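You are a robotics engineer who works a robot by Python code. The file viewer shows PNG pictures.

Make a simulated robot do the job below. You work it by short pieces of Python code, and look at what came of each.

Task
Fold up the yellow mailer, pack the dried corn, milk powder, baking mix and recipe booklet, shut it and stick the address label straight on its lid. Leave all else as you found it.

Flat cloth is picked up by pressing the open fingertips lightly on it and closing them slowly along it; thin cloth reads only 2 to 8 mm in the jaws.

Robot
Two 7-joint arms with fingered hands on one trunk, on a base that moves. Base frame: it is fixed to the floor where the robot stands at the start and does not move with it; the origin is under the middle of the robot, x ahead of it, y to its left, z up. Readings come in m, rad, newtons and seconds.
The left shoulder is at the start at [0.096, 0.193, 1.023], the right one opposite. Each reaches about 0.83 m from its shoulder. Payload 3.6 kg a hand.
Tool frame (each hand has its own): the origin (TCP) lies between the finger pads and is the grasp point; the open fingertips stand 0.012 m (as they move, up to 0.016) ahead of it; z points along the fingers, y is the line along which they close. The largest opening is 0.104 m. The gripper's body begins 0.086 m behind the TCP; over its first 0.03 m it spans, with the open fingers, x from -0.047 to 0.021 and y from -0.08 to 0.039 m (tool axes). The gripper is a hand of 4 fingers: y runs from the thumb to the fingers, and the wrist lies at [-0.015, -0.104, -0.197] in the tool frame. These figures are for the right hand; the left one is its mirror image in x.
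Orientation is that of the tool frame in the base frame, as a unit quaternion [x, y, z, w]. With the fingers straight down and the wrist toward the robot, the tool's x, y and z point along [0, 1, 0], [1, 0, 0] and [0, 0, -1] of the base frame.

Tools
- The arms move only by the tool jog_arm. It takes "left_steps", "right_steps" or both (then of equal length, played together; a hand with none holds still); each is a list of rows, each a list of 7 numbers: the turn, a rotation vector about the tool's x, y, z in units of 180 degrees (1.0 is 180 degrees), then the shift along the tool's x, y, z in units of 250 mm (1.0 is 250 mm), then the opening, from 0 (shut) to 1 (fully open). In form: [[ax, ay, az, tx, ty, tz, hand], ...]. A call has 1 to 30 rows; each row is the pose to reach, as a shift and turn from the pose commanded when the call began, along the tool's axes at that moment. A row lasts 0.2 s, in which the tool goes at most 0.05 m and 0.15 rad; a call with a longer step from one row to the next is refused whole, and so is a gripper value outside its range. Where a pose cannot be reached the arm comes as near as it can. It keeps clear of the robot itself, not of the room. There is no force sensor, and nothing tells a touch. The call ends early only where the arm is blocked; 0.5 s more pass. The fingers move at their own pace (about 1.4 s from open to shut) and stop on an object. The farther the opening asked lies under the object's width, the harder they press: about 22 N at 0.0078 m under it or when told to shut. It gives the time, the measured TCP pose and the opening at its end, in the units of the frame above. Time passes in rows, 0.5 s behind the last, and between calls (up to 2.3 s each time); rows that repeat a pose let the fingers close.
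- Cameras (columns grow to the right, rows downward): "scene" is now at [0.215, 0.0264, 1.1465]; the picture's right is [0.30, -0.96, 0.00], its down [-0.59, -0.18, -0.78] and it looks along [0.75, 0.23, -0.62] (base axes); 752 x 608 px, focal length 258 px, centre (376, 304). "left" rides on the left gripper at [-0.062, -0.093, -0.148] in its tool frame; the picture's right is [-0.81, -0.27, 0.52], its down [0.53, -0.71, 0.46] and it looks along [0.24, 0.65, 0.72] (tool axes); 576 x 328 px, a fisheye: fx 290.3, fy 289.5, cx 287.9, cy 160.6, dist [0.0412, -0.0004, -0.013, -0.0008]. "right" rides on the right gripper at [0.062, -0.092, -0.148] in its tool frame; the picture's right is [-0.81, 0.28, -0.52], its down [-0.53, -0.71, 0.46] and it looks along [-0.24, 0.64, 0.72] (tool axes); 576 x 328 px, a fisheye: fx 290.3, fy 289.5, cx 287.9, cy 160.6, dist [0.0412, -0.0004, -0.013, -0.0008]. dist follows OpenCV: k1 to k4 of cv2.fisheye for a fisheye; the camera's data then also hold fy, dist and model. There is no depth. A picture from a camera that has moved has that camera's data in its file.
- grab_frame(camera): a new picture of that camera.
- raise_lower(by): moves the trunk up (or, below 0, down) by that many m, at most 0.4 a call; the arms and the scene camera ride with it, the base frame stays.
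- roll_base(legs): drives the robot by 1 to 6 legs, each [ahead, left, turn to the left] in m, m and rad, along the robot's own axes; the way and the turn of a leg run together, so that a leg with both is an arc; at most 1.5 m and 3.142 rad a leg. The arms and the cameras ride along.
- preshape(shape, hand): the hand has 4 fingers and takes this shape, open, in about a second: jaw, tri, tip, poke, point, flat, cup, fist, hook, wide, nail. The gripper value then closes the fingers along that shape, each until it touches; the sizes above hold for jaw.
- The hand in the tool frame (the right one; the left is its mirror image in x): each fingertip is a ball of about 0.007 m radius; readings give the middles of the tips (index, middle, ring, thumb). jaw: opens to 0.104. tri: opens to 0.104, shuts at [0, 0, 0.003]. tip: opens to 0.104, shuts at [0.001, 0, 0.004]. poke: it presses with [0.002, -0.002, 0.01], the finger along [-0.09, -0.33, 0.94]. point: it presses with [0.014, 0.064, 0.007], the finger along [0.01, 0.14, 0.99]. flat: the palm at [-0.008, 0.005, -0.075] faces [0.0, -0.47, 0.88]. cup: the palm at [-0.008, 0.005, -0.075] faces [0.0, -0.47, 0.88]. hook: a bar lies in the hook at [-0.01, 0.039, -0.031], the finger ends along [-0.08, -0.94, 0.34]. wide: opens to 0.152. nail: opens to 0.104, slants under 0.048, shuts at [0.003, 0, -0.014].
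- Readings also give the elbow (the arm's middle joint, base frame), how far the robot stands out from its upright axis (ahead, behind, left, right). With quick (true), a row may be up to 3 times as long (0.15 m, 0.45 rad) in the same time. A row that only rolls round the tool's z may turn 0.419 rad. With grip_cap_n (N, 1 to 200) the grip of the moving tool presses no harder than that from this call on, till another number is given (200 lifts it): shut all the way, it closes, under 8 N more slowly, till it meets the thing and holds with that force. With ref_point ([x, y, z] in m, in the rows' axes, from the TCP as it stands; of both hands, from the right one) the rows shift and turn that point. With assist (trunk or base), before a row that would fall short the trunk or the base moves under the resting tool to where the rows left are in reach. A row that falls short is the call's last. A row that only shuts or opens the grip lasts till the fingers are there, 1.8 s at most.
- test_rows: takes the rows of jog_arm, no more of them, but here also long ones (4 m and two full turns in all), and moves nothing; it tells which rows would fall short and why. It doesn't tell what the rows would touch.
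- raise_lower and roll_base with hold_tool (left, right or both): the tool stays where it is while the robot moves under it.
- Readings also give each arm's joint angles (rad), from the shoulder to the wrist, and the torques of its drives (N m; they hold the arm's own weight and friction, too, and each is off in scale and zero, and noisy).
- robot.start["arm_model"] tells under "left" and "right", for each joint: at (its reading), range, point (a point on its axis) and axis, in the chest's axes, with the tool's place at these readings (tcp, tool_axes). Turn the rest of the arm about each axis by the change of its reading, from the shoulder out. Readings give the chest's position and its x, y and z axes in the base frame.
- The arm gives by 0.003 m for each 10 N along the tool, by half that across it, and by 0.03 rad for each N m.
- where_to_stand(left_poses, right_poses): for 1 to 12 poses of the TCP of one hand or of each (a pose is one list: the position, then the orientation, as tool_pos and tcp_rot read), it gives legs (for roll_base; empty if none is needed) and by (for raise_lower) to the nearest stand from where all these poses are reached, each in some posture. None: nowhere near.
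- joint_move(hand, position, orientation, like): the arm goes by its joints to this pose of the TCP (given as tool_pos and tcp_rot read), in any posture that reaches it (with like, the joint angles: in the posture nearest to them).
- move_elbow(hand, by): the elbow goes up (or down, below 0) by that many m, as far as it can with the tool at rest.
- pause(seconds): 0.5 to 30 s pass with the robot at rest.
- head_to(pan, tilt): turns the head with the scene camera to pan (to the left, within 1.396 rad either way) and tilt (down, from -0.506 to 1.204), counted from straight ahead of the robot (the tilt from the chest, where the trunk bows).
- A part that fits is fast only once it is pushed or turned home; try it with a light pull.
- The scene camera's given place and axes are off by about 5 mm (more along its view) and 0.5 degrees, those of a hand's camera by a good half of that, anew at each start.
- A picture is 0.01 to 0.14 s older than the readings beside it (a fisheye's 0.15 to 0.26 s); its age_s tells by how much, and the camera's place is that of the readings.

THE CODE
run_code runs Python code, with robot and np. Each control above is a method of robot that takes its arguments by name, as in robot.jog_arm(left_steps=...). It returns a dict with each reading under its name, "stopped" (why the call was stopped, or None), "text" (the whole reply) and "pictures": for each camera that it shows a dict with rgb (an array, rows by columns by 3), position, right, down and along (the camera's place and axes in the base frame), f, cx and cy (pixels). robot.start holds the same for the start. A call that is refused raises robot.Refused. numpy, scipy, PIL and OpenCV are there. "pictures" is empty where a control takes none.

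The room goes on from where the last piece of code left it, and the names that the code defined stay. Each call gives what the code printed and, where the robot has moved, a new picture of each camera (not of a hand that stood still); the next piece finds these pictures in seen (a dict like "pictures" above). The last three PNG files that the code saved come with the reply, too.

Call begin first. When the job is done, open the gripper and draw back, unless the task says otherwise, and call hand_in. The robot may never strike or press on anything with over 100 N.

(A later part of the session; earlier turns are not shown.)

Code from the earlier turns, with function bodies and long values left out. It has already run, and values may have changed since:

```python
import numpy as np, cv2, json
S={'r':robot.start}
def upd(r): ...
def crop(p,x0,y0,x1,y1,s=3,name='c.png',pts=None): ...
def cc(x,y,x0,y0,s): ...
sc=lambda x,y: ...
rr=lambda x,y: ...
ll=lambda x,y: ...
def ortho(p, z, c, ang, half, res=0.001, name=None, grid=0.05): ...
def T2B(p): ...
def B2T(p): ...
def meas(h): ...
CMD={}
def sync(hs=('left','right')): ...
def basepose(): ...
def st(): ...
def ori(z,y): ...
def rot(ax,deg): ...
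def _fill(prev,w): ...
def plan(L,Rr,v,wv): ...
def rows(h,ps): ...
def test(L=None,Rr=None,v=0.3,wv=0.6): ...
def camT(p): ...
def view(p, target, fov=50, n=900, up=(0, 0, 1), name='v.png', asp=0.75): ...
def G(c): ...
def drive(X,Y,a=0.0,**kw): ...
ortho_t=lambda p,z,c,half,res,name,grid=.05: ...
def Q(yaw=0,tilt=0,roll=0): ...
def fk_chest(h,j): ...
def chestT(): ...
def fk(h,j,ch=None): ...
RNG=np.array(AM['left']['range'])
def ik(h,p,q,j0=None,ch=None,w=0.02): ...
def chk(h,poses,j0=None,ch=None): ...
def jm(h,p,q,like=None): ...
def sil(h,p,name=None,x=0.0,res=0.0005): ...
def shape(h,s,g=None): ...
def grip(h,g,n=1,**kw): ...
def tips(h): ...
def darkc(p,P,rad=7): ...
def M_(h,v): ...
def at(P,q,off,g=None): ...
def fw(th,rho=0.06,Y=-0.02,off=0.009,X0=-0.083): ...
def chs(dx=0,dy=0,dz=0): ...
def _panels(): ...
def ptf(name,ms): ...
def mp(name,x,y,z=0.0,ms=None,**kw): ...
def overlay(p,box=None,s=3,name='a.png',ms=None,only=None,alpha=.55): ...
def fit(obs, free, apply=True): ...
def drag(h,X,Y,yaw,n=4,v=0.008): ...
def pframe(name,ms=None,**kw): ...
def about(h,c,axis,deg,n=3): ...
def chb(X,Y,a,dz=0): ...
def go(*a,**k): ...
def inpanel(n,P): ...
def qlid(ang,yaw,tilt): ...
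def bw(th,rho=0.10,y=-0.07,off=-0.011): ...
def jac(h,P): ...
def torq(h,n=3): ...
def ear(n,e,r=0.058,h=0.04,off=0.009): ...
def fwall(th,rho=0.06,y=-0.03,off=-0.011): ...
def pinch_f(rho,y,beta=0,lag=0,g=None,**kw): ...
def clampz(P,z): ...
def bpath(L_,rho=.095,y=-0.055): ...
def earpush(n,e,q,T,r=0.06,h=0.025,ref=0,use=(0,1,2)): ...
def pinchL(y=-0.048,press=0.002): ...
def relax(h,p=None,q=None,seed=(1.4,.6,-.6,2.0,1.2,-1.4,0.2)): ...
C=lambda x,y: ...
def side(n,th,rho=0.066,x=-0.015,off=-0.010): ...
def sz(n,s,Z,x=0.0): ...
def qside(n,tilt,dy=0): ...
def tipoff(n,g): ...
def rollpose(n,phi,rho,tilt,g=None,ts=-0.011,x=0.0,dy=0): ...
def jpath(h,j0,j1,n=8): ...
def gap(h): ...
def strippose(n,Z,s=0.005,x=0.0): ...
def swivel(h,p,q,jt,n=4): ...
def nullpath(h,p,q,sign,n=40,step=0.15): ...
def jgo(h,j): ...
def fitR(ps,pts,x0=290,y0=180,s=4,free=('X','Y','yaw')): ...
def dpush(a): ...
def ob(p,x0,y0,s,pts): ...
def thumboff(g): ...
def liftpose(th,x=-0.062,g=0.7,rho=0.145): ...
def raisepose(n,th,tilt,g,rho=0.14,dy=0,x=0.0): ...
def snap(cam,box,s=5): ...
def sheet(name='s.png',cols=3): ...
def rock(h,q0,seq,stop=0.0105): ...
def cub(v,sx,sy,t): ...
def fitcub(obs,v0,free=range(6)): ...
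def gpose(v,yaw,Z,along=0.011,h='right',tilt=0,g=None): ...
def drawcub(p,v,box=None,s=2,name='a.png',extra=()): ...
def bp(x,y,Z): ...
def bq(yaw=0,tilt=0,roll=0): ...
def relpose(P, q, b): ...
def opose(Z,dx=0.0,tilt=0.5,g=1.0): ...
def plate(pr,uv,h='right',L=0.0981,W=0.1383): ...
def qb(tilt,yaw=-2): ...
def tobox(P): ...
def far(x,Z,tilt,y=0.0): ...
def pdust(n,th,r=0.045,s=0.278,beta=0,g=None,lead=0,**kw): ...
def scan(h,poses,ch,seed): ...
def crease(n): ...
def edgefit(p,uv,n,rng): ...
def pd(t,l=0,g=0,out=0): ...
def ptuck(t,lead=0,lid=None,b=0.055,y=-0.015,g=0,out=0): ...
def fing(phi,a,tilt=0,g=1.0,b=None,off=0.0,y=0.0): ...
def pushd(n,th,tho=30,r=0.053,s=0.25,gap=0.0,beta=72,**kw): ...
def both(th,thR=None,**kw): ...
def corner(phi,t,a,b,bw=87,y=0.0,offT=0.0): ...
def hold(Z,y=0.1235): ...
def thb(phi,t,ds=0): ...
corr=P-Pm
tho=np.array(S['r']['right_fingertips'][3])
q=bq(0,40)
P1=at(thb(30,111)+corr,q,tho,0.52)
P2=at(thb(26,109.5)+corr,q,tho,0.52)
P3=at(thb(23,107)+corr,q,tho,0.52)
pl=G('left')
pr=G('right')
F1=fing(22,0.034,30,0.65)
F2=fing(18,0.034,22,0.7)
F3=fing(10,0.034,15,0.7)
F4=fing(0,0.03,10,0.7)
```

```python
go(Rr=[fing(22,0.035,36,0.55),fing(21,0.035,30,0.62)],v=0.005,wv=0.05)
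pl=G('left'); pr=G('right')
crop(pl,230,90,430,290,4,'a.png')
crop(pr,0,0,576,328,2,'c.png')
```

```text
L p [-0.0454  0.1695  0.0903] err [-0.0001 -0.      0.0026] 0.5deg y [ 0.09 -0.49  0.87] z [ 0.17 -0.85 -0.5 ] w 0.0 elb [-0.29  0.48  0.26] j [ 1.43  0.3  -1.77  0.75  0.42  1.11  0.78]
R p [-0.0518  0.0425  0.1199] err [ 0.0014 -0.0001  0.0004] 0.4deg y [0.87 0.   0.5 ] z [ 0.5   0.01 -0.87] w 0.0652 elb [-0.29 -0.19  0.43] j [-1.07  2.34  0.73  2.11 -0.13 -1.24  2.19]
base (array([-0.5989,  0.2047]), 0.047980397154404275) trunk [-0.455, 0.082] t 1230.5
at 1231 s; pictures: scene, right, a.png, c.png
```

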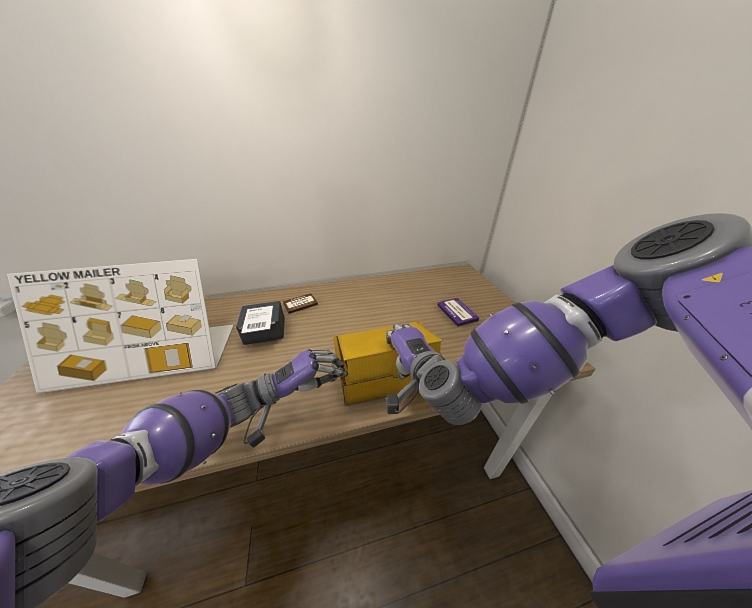

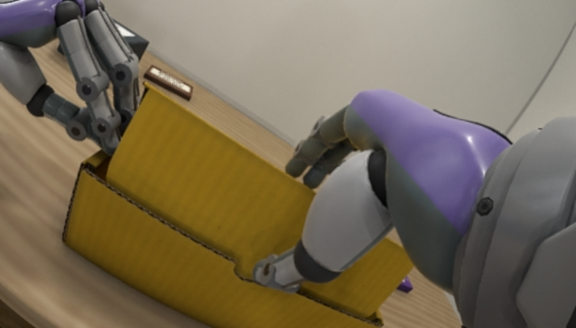

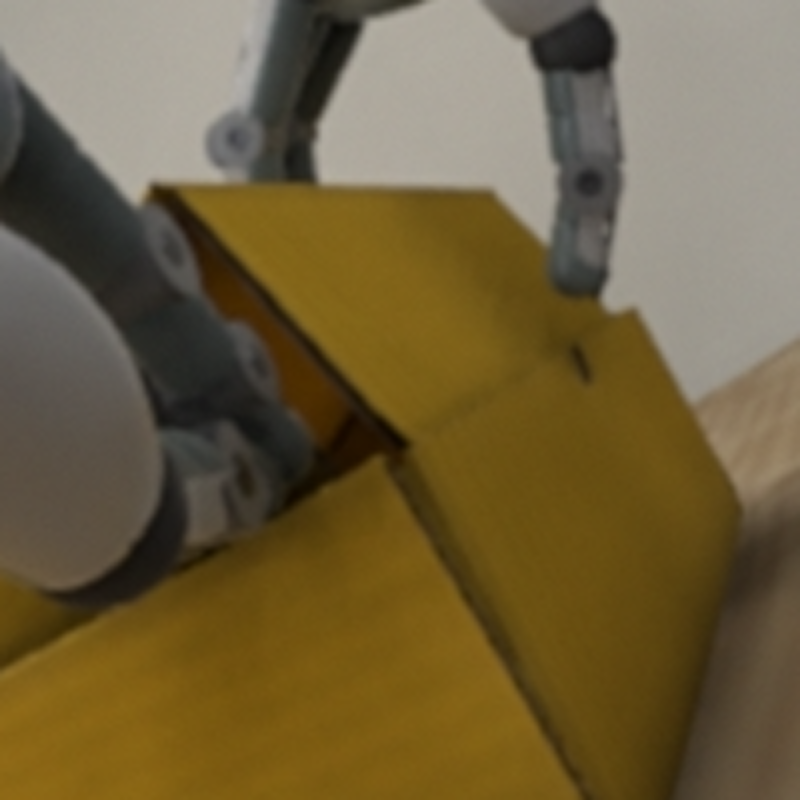

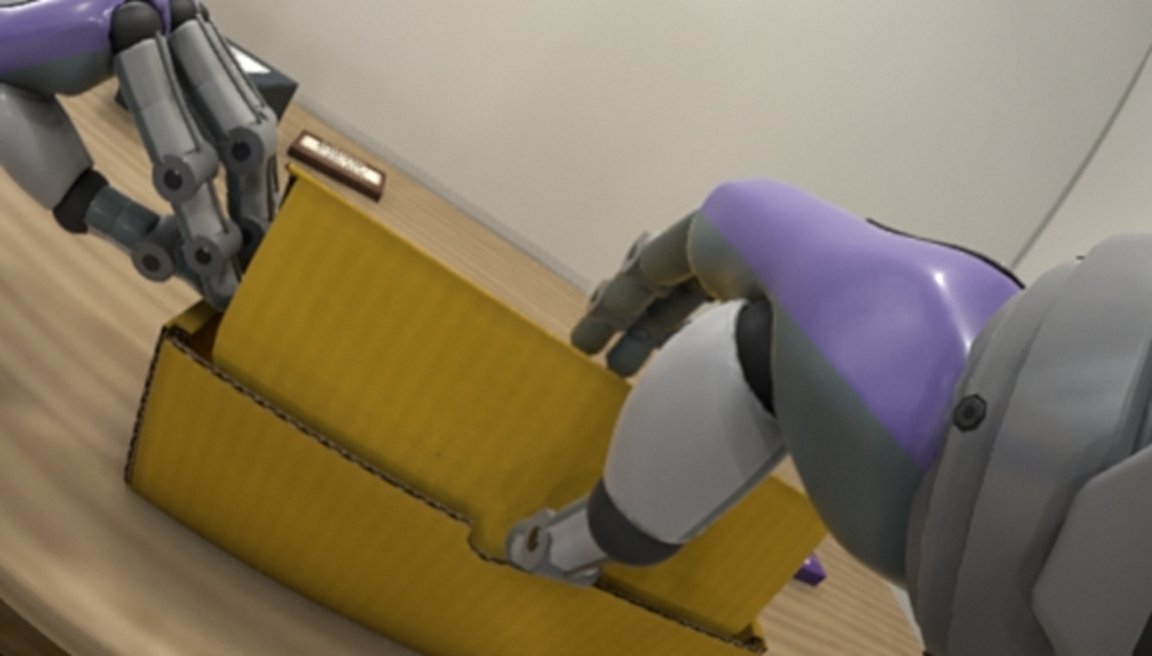

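```python
p,q,g=CMD['left']
go(L=[(p+[0,0.001,0.008],q,0.0),(p+[0,0.03,0.012],q,0.0),(p+[-0.01,0.06,0.03],q,0.0)],v=0.012)
pl=G('left'); pr=G('right')
crop(pl,200,90,400,290,4,'a.png')
crop(pr,0,0,576,328,2,'c.png')
```

```text
L p [-0.0548  0.2281  0.1198] err [ 0.0004 -0.0014  0.0021] 0.3deg y [ 0.09 -0.49  0.87] z [ 0.17 -0.85 -0.5 ] w 0.0 elb [-0.31  0.54  0.29] j [ 1.48  0.52 -1.76  0.98  0.39  1.08  0.8 ]
R p [-0.0515  0.0425  0.1196] err [ 0.0017 -0.0001  0.0001] 0.4deg y [0.87 0.   0.5 ] z [ 0.5   0.01 -0.87] w 0.0657 elb [-0.29 -0.19  0.43] j [-1.07  2.34  0.73  2.11 -0.13 -1.24  2.19]
base (array([-0.5989,  0.2047]), 0.047980397154404275) trunk [-0.455, 0.082] t 1232.6
at 1233 s; pictures: scene, left, a.png, c.png
```

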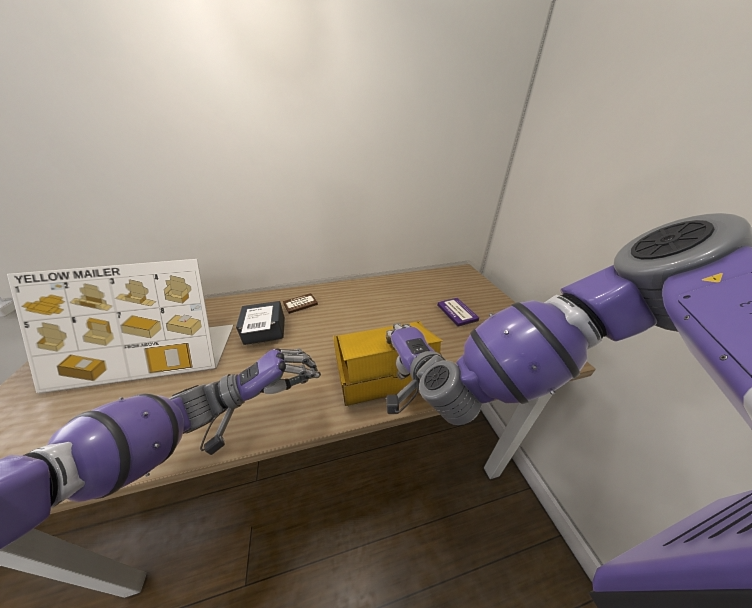

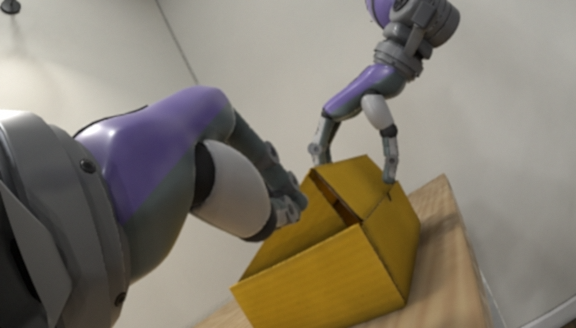

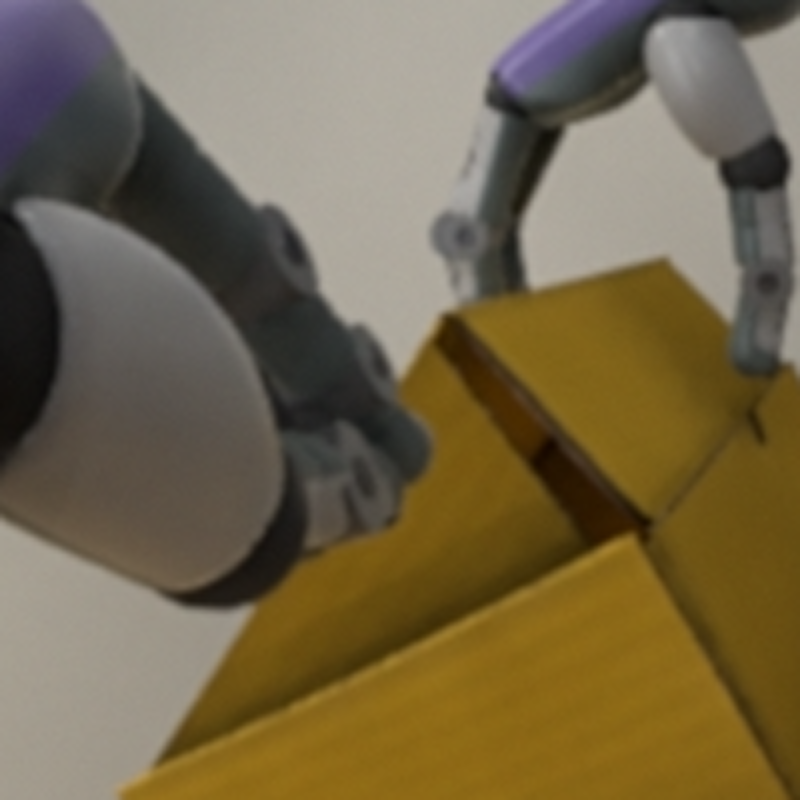

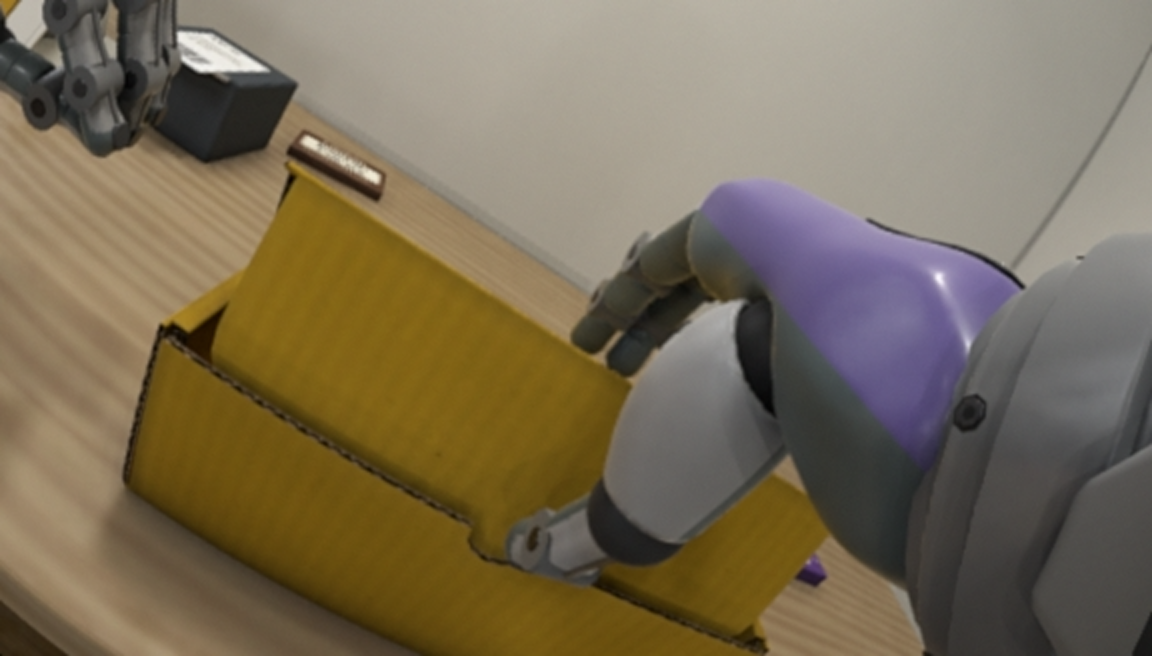

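```python
go(Rr=[fing(17,0.035,24,0.66),fing(12,0.035,20,0.66),fing(8,0.035,18,0.66)],v=0.005,wv=0.05)
pl=G('left'); pr=G('right')
crop(pl,240,110,440,310,4,'a.png')
crop(pr,0,0,576,328,2,'c.png')
print([tobox(t).round(4) for t in tips('right')])
```

```text
L p [-0.0549  0.2282  0.1196] err [ 0.0004 -0.0013  0.0019] 0.3deg y [ 0.09 -0.49  0.87] z [ 0.17 -0.85 -0.5 ] w 0.0 elb [-0.31  0.54  0.29] j [ 1.48  0.51 -1.76  0.98  0.39  1.09  0.8 ]
R p [-0.0651  0.0414  0.0998] err [ 0.0016 -0.0011 -0.    ] 0.2deg y [0.95 0.   0.31] z [ 0.31  0.   -0.95] w 0.0692 elb [-0.29 -0.18  0.44] j [-1.01  2.35  0.72  2.09  0.11 -1.08  2.1 ]
base (array([-0.5989,  0.2047]), 0.047980397154404275) trunk [-0.455, 0.082] t 1234.4
[array([-0.0391,  0.0052,  0.1079]), array([-0.0387, -0.0122,  0.109 ]), array([-0.0391, -0.0288,  0.113 ]), array([-0.1179, -0.0011,  0.084 ])]
at 1234 s; pictures: scene, right, a.png, c.png
```

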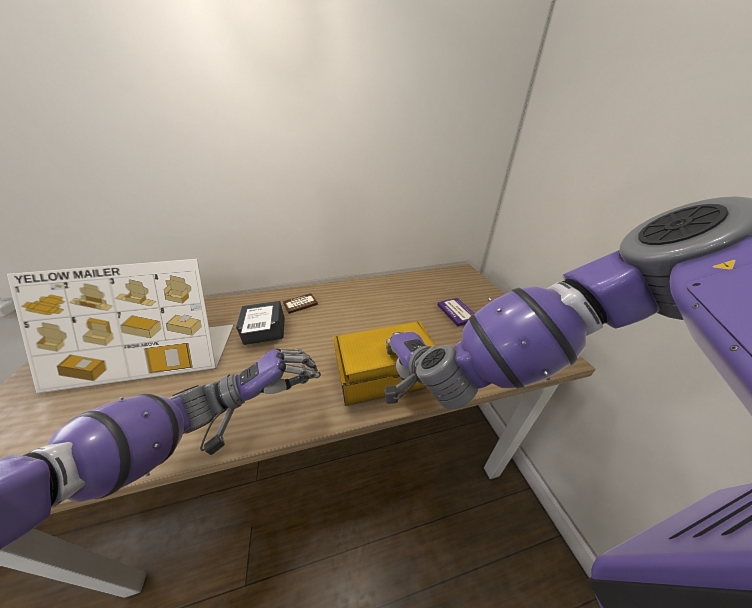

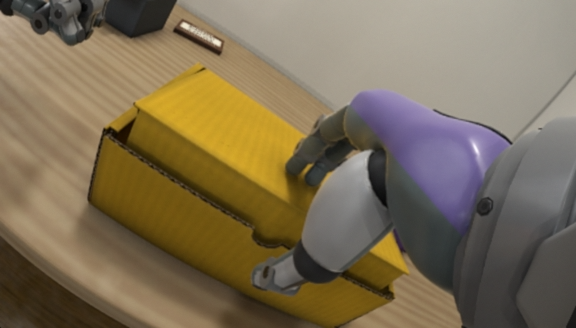

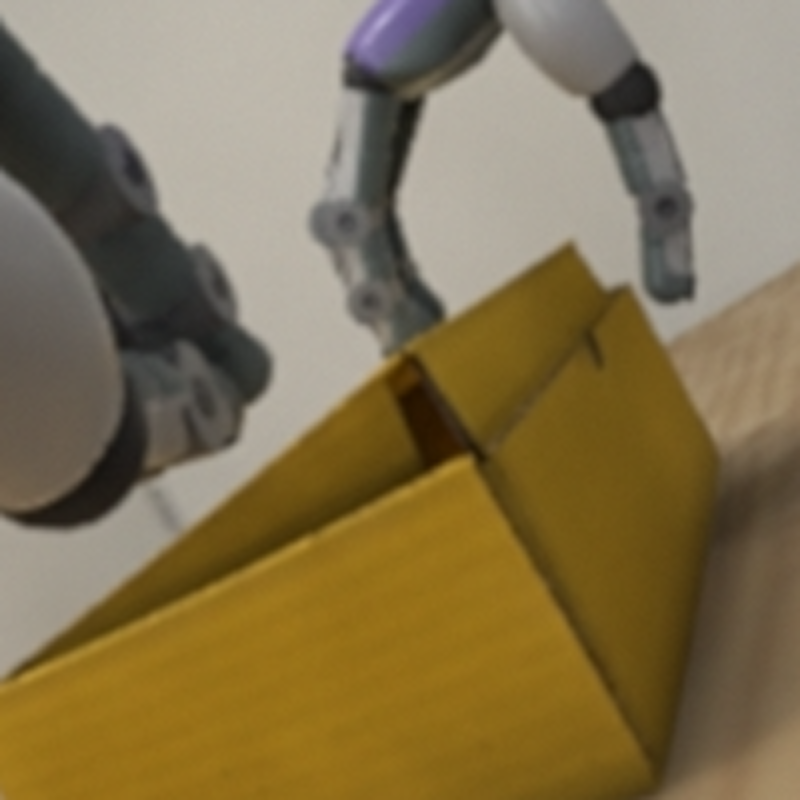

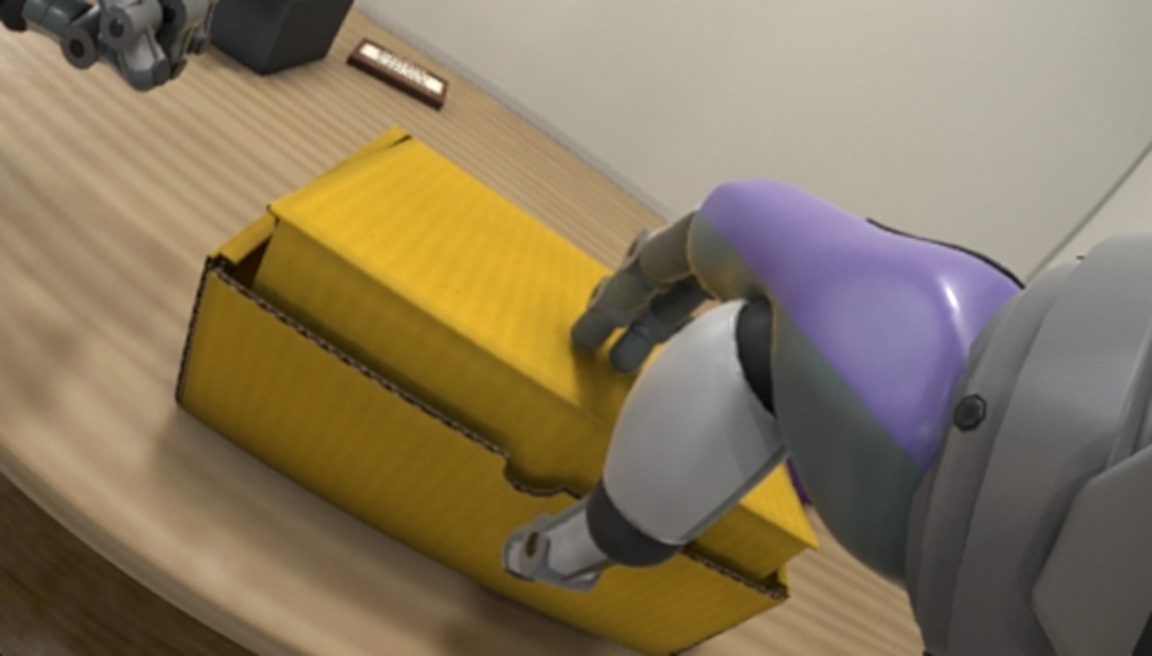

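```python
go(Rr=[fing(5,0.035,18,0.66),fing(2,0.035,18,0.66)],v=0.003,wv=0.05)
pl=G('left'); pr=G('right')
crop(pl,240,110,440,310,4,'a.png')
crop(pr,0,0,576,328,2,'c.png')
print([tobox(t).round(4) for t in tips('right')])
```

```text
L p [-0.055   0.2283  0.1196] err [ 0.0003 -0.0013  0.0019] 0.3deg y [ 0.09 -0.49  0.87] z [ 0.17 -0.85 -0.5 ] w 0.0 elb [-0.31  0.54  0.29] j [ 1.48  0.51 -1.76  0.98  0.39  1.09  0.8 ]
R p [-0.0669  0.0411  0.0852] err [ 0.0018 -0.0015 -0.0016] 0.2deg y [0.95 0.   0.31] z [ 0.31  0.   -0.95] w 0.0689 elb [-0.29 -0.18  0.43] j [-1.05  2.35  0.72  2.08  0.08 -1.09  2.12]
base (array([-0.5989,  0.2047]), 0.047980397154404275) trunk [-0.455, 0.082] t 1236.0
[array([-0.0397,  0.0042,  0.0946]), array([-0.0413, -0.0122,  0.0939]), array([-0.0409, -0.0292,  0.0984]), array([-0.1198, -0.0014,  0.0694])]
at 1236 s; pictures: scene, right, a.png, c.png
```

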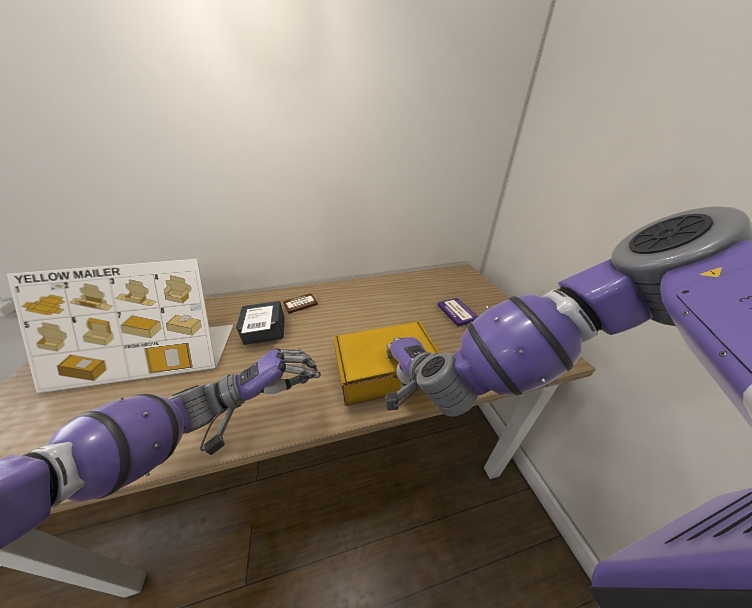

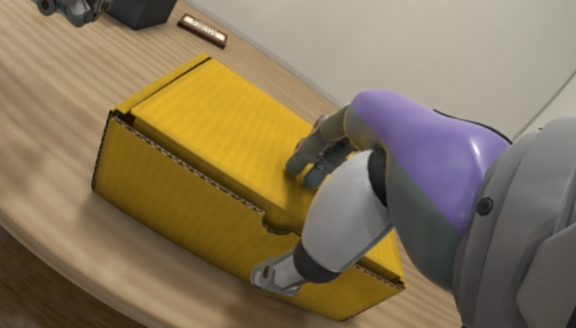

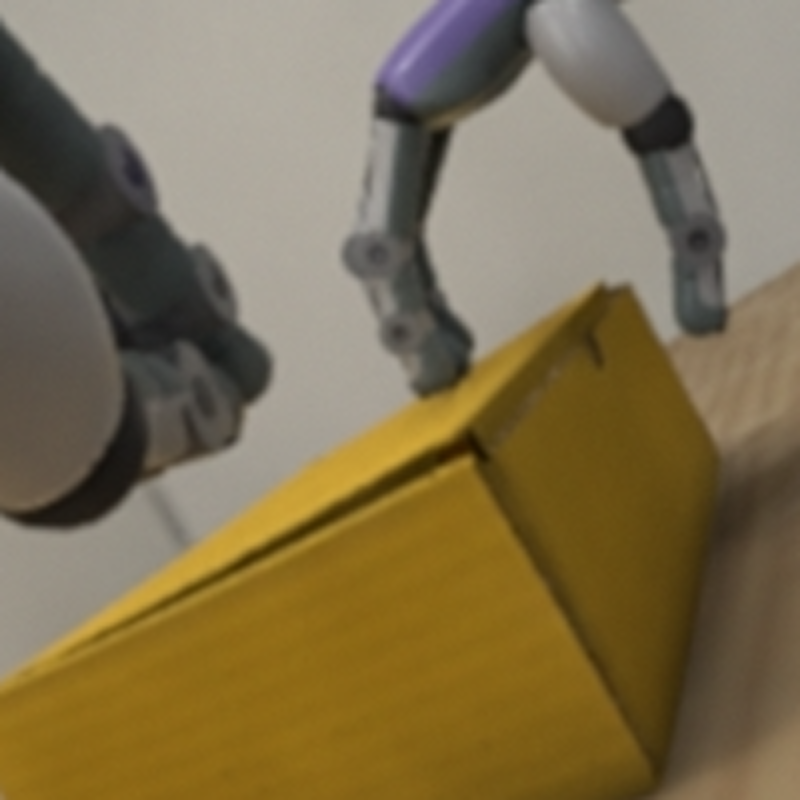

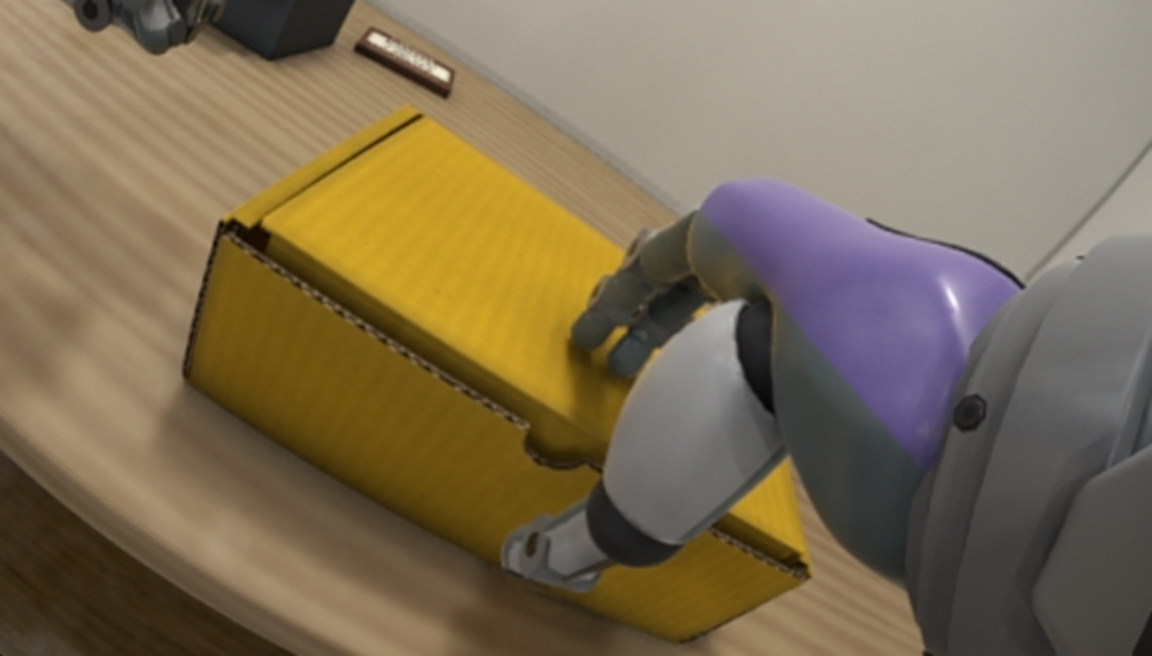

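```python
go(Rr=[fing(0,0.035,18,0.66),fing(-0.7,0.035,18,0.66)],v=0.002,wv=0.05)
pl=G('left'); pr=G('right')
crop(pl,240,110,440,310,4,'a.png')
crop(pr,0,0,576,328,2,'c.png')
print([tobox(t).round(4) for t in tips('right')])
```

```text
L p [-0.055   0.2282  0.1197] err [ 0.0002 -0.0014  0.002 ] 0.3deg y [ 0.09 -0.49  0.87] z [ 0.17 -0.85 -0.5 ] w 0.0 elb [-0.31  0.54  0.29] j [ 1.48  0.51 -1.76  0.98  0.39  1.09  0.8 ]
R p [-0.068   0.0421  0.0805] err [ 0.0012 -0.0004 -0.0005] 0.4deg y [0.95 0.   0.31] z [ 0.31 -0.   -0.95] w 0.0692 elb [-0.29 -0.18  0.43] j [-1.07  2.36  0.72  2.06  0.06 -1.09  2.13]
base (array([-0.5989,  0.2047]), 0.047980397154404275) trunk [-0.455, 0.082] t 1237.3
[array([-0.0407,  0.0052,  0.0898]), array([-0.0414, -0.0109,  0.089 ]), array([-0.042 , -0.0282,  0.0937]), array([-0.1208, -0.0002,  0.0648])]
at 1237 s; pictures: scene, right, a.png, c.png
```

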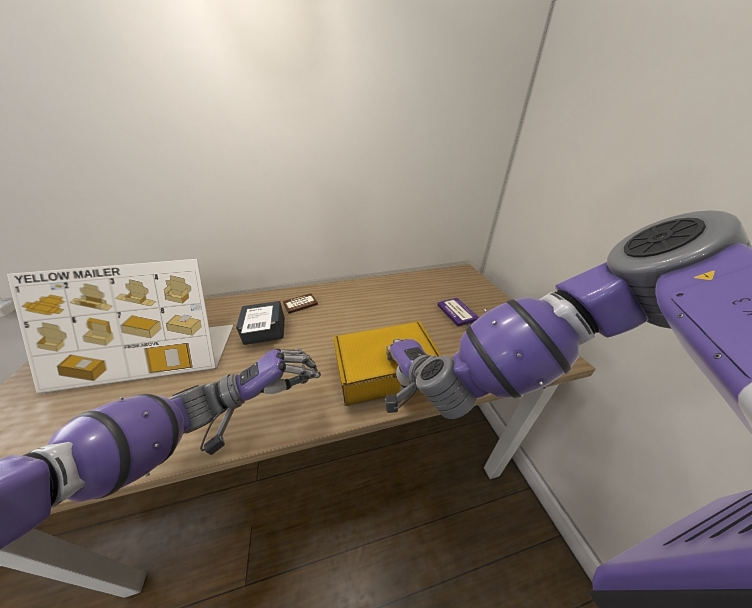

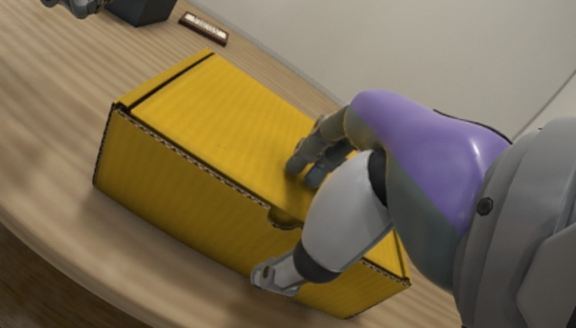

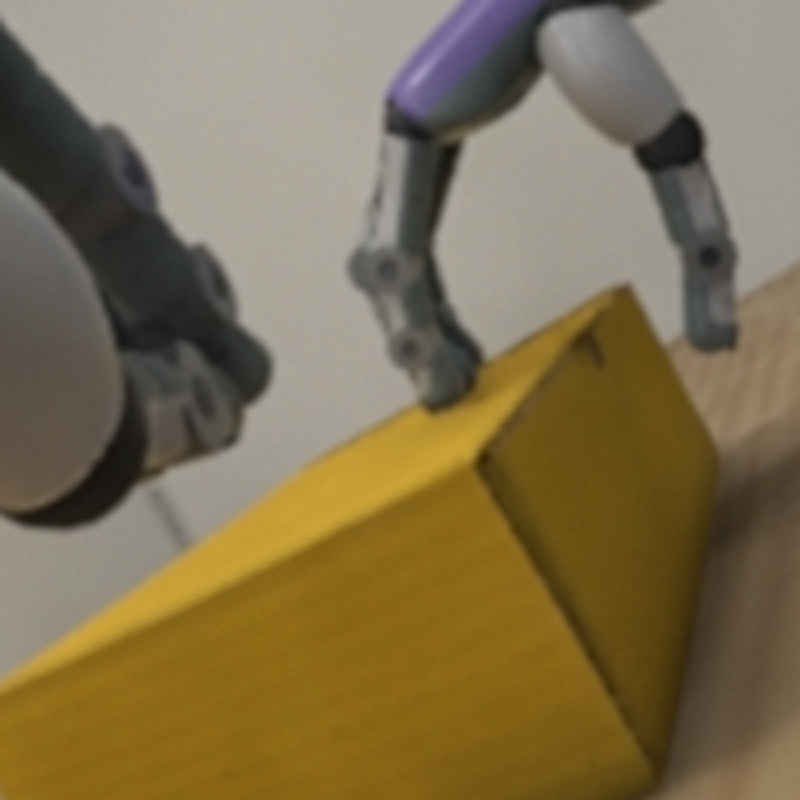

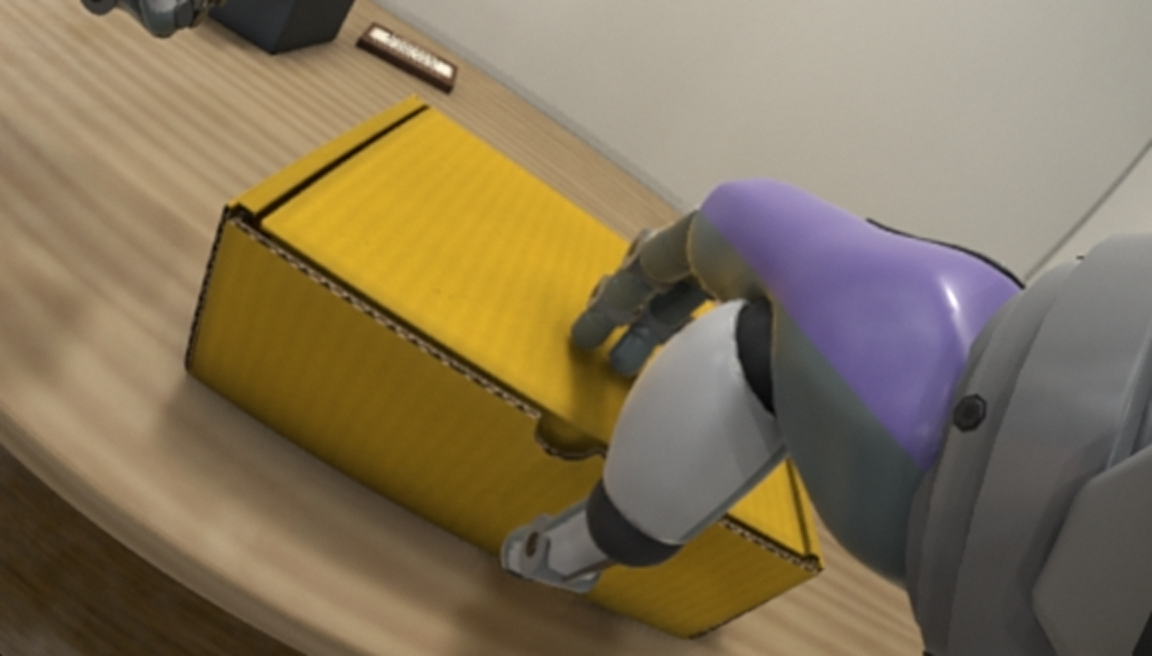

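```python
upd(robot.pause(seconds=30))
p,q,g=CMD['right']
go(Rr=[(p+[0,0,0.015],q,g)],v=0.003)
pl=G('left'); pr=G('right')
crop(pl,240,110,440,310,4,'a.png')
crop(pr,0,0,576,328,2,'c.png')
print([tobox(t).round(4) for t in tips('right')])
```

```text
L p [-0.0549  0.2282  0.1195] err [ 0.0004 -0.0013  0.0018] 0.3deg y [ 0.09 -0.49  0.87] z [ 0.17 -0.85 -0.5 ] w 0.0 elb [-0.31  0.54  0.29] j [ 1.48  0.51 -1.76  0.98  0.39  1.09  0.8 ]
R p [-0.068   0.043   0.0949] err [ 0.0012  0.0004 -0.0011] 0.3deg y [0.95 0.   0.31] z [ 0.31  0.   -0.95] w 0.0693 elb [-0.29 -0.18  0.44] j [-1.03  2.35  0.72  2.09  0.1  -1.09  2.1 ]
base (array([-0.5989,  0.2047]), 0.047980397154404275) trunk [-0.455, 0.082] t 1268.7
[array([-0.0407,  0.006 ,  0.1041]), array([-0.0414, -0.0101,  0.1033]), array([-0.042 , -0.0274,  0.108 ]), array([-0.1209,  0.0007,  0.0793])]
at 1269 s; pictures: scene, right, a.png, c.png
```

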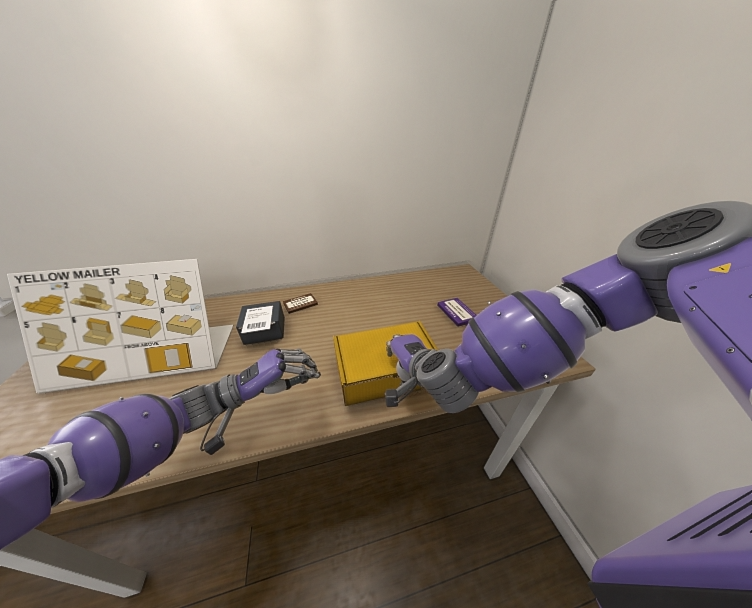

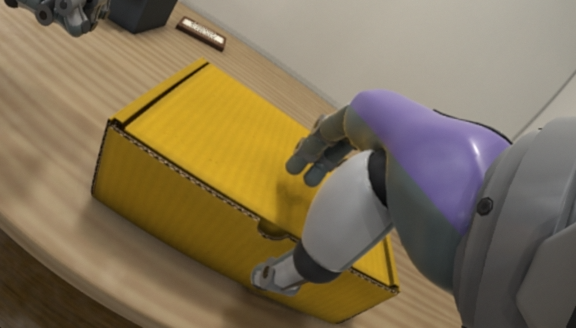

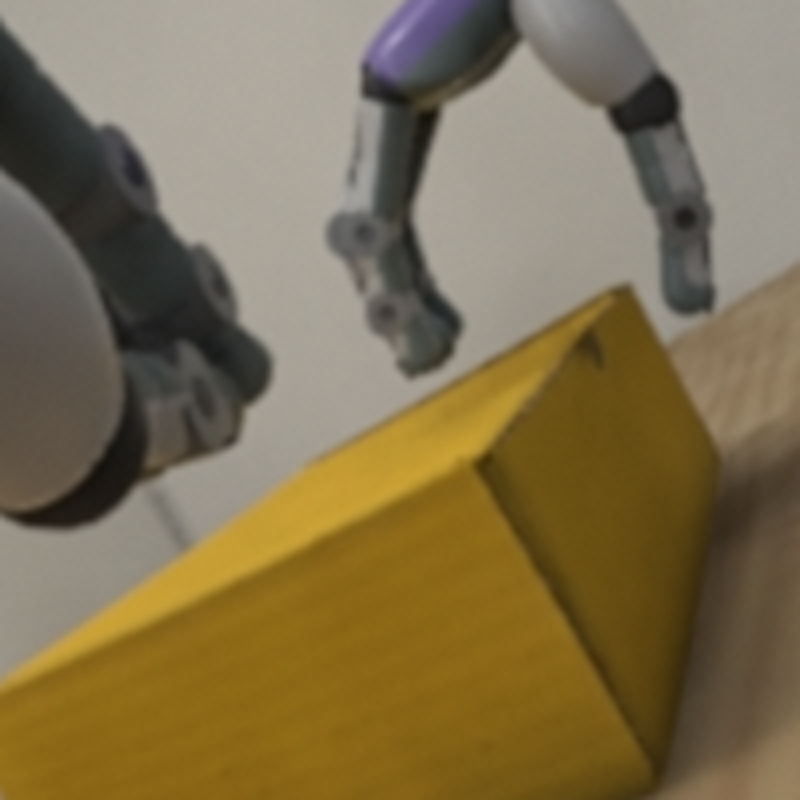

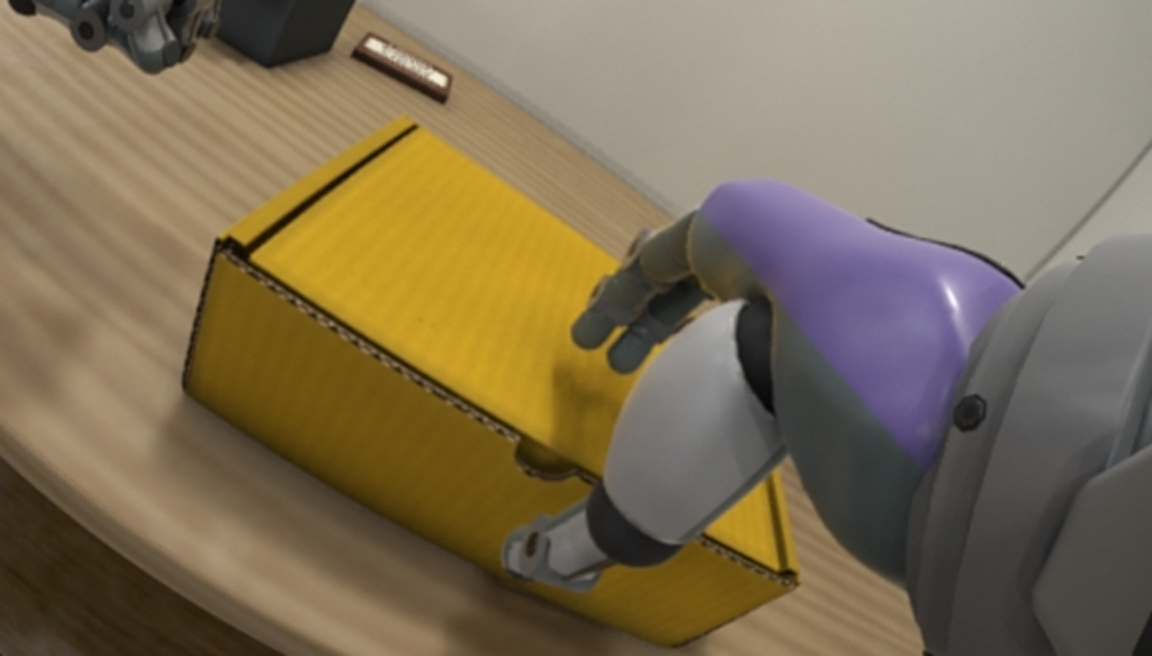

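```python
p,q,g=CMD['right']
pL,qL,gL=CMD['left']
test(Rr=[(p+[0,0,0.06],q,g),(p+[0.02,-0.03,0.12],q,g)])
```

```text
every row is in reach
right fingertips at the last pose, as now bent (base frame): [[0.69, 0.008, 1.026], [0.701, -0.005, 1.025], [0.711, -0.017, 1.03], [0.635, -0.051, 1.001]]
at 1269 s; pictures: scene
```

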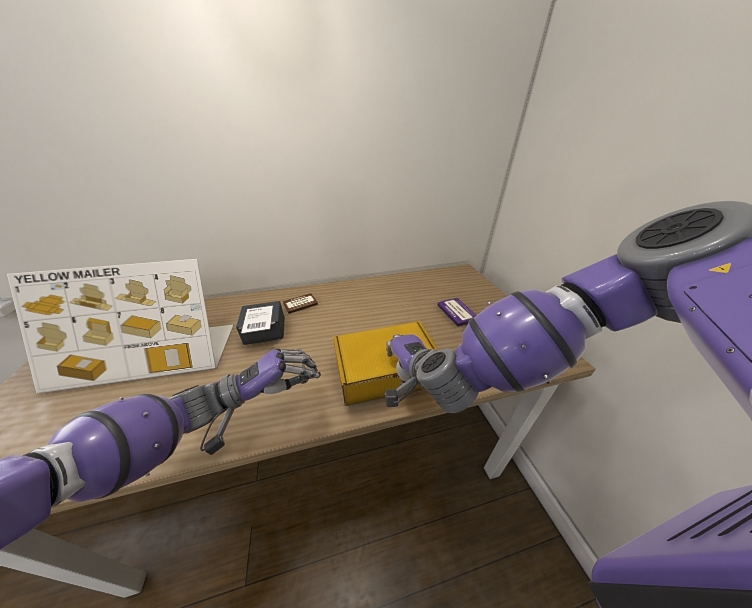

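```python
go(Rr=[(p+[0,0,0.06],q,g),(p+[0.02,-0.03,0.12],q,g)],L=[(pL+[0,0.01,0.04],qL,0),(pL+[-0.01,0.03,0.08],qL,0)],v=0.025)
JG=[0.9,0.5,-0.2,1.85,1.0,-1.2,0.2]
print(RNG)
jpath('right',S['r']['right_joint angles'],JG)
print(S['r']['left_joint angles'])
```

```text
L p [-0.0639  0.2605  0.1982] err [0.0014 0.001  0.0005] 0.5deg y [ 0.1  -0.49  0.86] z [ 0.18 -0.84 -0.5 ] w 0.0 elb [-0.32  0.6   0.34] j [ 1.65  0.73 -1.78  1.3   0.4   0.97  0.88]
R p [-0.0481  0.0113  0.2153] err [ 0.0011 -0.0013 -0.0007] 0.1deg y [0.95 0.01 0.31] z [ 0.31  0.   -0.95] w 0.0693 elb [-0.34 -0.22  0.51] j [-0.61  2.2   0.68  2.18  0.46 -0.94  1.81]
base (array([-0.5989,  0.2047]), 0.047980397154404275) trunk [-0.455, 0.082] t 1270.3
[[-1.1519  2.9671]
 [-0.4014  2.5656]
 [-2.5656  2.5656]
 [ 0.0349  2.5133]
 [-2.8623  2.8623]
 [-2.0071  2.0071]
 [-3.002   3.002 ]]
0.00 tcp [-0.05  0.01  0.21] cam [-0.18  0.07  0.33] elb [-0.34 -0.22  0.51] wr [-0.21 -0.    0.37]
0.12 tcp [-0.04 -0.1   0.25] cam [-0.16 -0.    0.35] elb [-0.4  -0.26  0.5 ] wr [-0.21 -0.07  0.39]
0.25 tcp [-0.06 -0.18  0.25] cam [-0.17 -0.07  0.36] elb [-0.45 -0.29  0.47] wr [-0.21 -0.13  0.4 ]
0.38 tcp [-0.08 -0.22  0.24] cam [-0.17 -0.11  0.35] elb [-0.49 -0.3   0.42] wr [-0.23 -0.17  0.4 ]
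0.50 tcp [-0.09 -0.23  0.2 ] cam [-0.18 -0.13  0.33] elb [-0.5  -0.29  0.36] wr [-0.23 -0.2   0.37]
0.62 tcp [-0.09 -0.19  0.17] cam [-0.18 -0.12  0.31] elb [-0.5  -0.27  0.3 ] wr [-0.22 -0.19  0.35]
0.75 tcp [-0.07 -0.11  0.15] cam [-0.17 -0.08  0.3 ] elb [-0.47 -0.23  0.24] wr [-0.2  -0.16  0.33]
0.88 tcp [-0.04 -0.01  0.17] cam [-0.16 -0.02  0.31] elb [-0.42 -0.18  0.21] wr [-0.17 -0.11  0.32]
1.00 tcp [-0.03  0.11  0.22] cam [-0.15  0.05  0.34] elb [-0.37 -0.12  0.2 ] wr [-0.13 -0.04  0.35]
[1.649, 0.728, -1.784, 1.295, 0.405, 0.97, 0.88]
at 1270 s; pictures: scene, right, left
```

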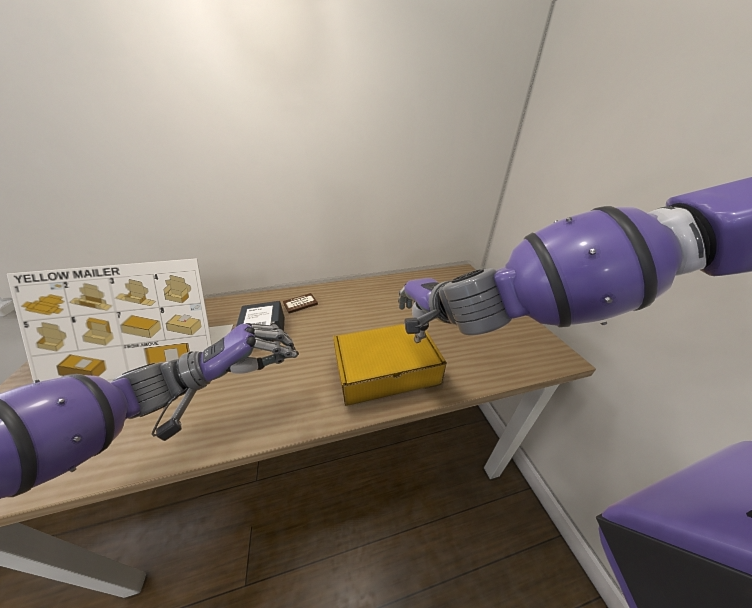

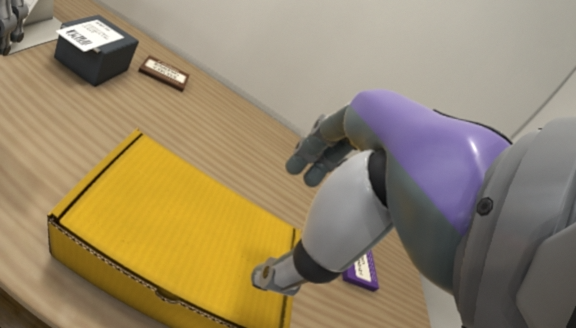

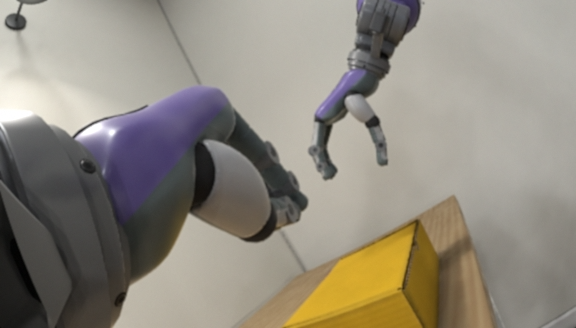

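```python
drive(-0.75,0.205,0.0)
j,e,a,pts=ik('right',np.array([-0.17,-0.03,0.24]),Q(10,45),JG); print(j.round(2),e,a,pts[3])
jpath('right',S['r']['right_joint angles'],j)
jgo('right',j)
```

```text
L p [-0.2126  0.232   0.2   ] err [0. 0. 0.] 0.0deg y [ 0.07 -0.5   0.87] z [ 0.13 -0.86 -0.5 ] w 0.0 elb [-0.46  0.58  0.34] j [ 1.65  0.72 -1.78  1.29  0.4   0.97  0.88]
R p [-0.2106 -0.016   0.2148] err [0. 0. 0.] 0.0deg y [ 0.95 -0.04  0.31] z [ 0.31 -0.01 -0.95] w 0.0693 elb [-0.51 -0.23  0.52] j [-0.61  2.2   0.68  2.18  0.45 -0.94  1.81]
base (array([-0.7467,  0.2011]), 0.005980397154404238) trunk [-0.455, 0.081] t 1272.5
[ 0.56  0.43  0.05  2.1   0.46 -0.8   0.05] 1.1452983276038509e-05 0.007507163377931398 [-0.6179 -0.1213  0.1494]
0.00 tcp [-0.21 -0.02  0.21] cam [-0.34  0.05  0.33] elb [-0.51 -0.23  0.51] wr [-0.37 -0.02  0.37]
0.12 tcp [-0.21 -0.1   0.24] cam [-0.34 -0.02  0.34] elb [-0.57 -0.27  0.5 ] wr [-0.38 -0.09  0.39]
0.25 tcp [-0.22 -0.17  0.25] cam [-0.35 -0.07  0.34] elb [-0.63 -0.29  0.46] wr [-0.39 -0.14  0.39]
0.38 tcp [-0.24 -0.21  0.25] cam [-0.37 -0.11  0.34] elb [-0.67 -0.3   0.41] wr [-0.41 -0.17  0.38]
0.50 tcp [-0.25 -0.22  0.23] cam [-0.38 -0.13  0.32] elb [-0.7  -0.3   0.35] wr [-0.43 -0.19  0.36]
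0.62 tcp [-0.25 -0.21  0.21] cam [-0.38 -0.12  0.29] elb [-0.7  -0.27  0.28] wr [-0.43 -0.19  0.34]
0.75 tcp [-0.23 -0.17  0.2 ] cam [-0.38 -0.1   0.28] elb [-0.69 -0.23  0.23] wr [-0.42 -0.17  0.31]
0.88 tcp [-0.2  -0.11  0.21] cam [-0.37 -0.05  0.27] elb [-0.66 -0.18  0.18] wr [-0.4  -0.13  0.3 ]
1.00 tcp [-0.17 -0.03  0.24] cam [-0.35  0.    0.28] elb [-0.62 -0.12  0.15] wr [-0.38 -0.08  0.31]
L p [-0.2122  0.2321  0.1996] err [ 0.0003  0.0001 -0.0004] 0.1deg y [ 0.07 -0.5   0.87] z [ 0.13 -0.86 -0.5 ] w 0.0 elb [-0.46  0.58  0.34] j [ 1.64  0.72 -1.78  1.29  0.4   0.97  0.88]
R p [-0.1704 -0.03    0.2409] err [0. 0. 0.] 0.0deg y [0.7  0.12 0.7 ] z [ 0.69  0.12 -0.71] w 0.0693 elb [-0.61 -0.25  0.27] j [ 0.71  1.   -0.45  2.1   0.05 -0.63  1.  ]
base (array([-0.7467,  0.2011]), 0.005980397154404238) trunk [-0.455, 0.081] t 1276.1
at 1276 s; pictures: scene, right, left
```

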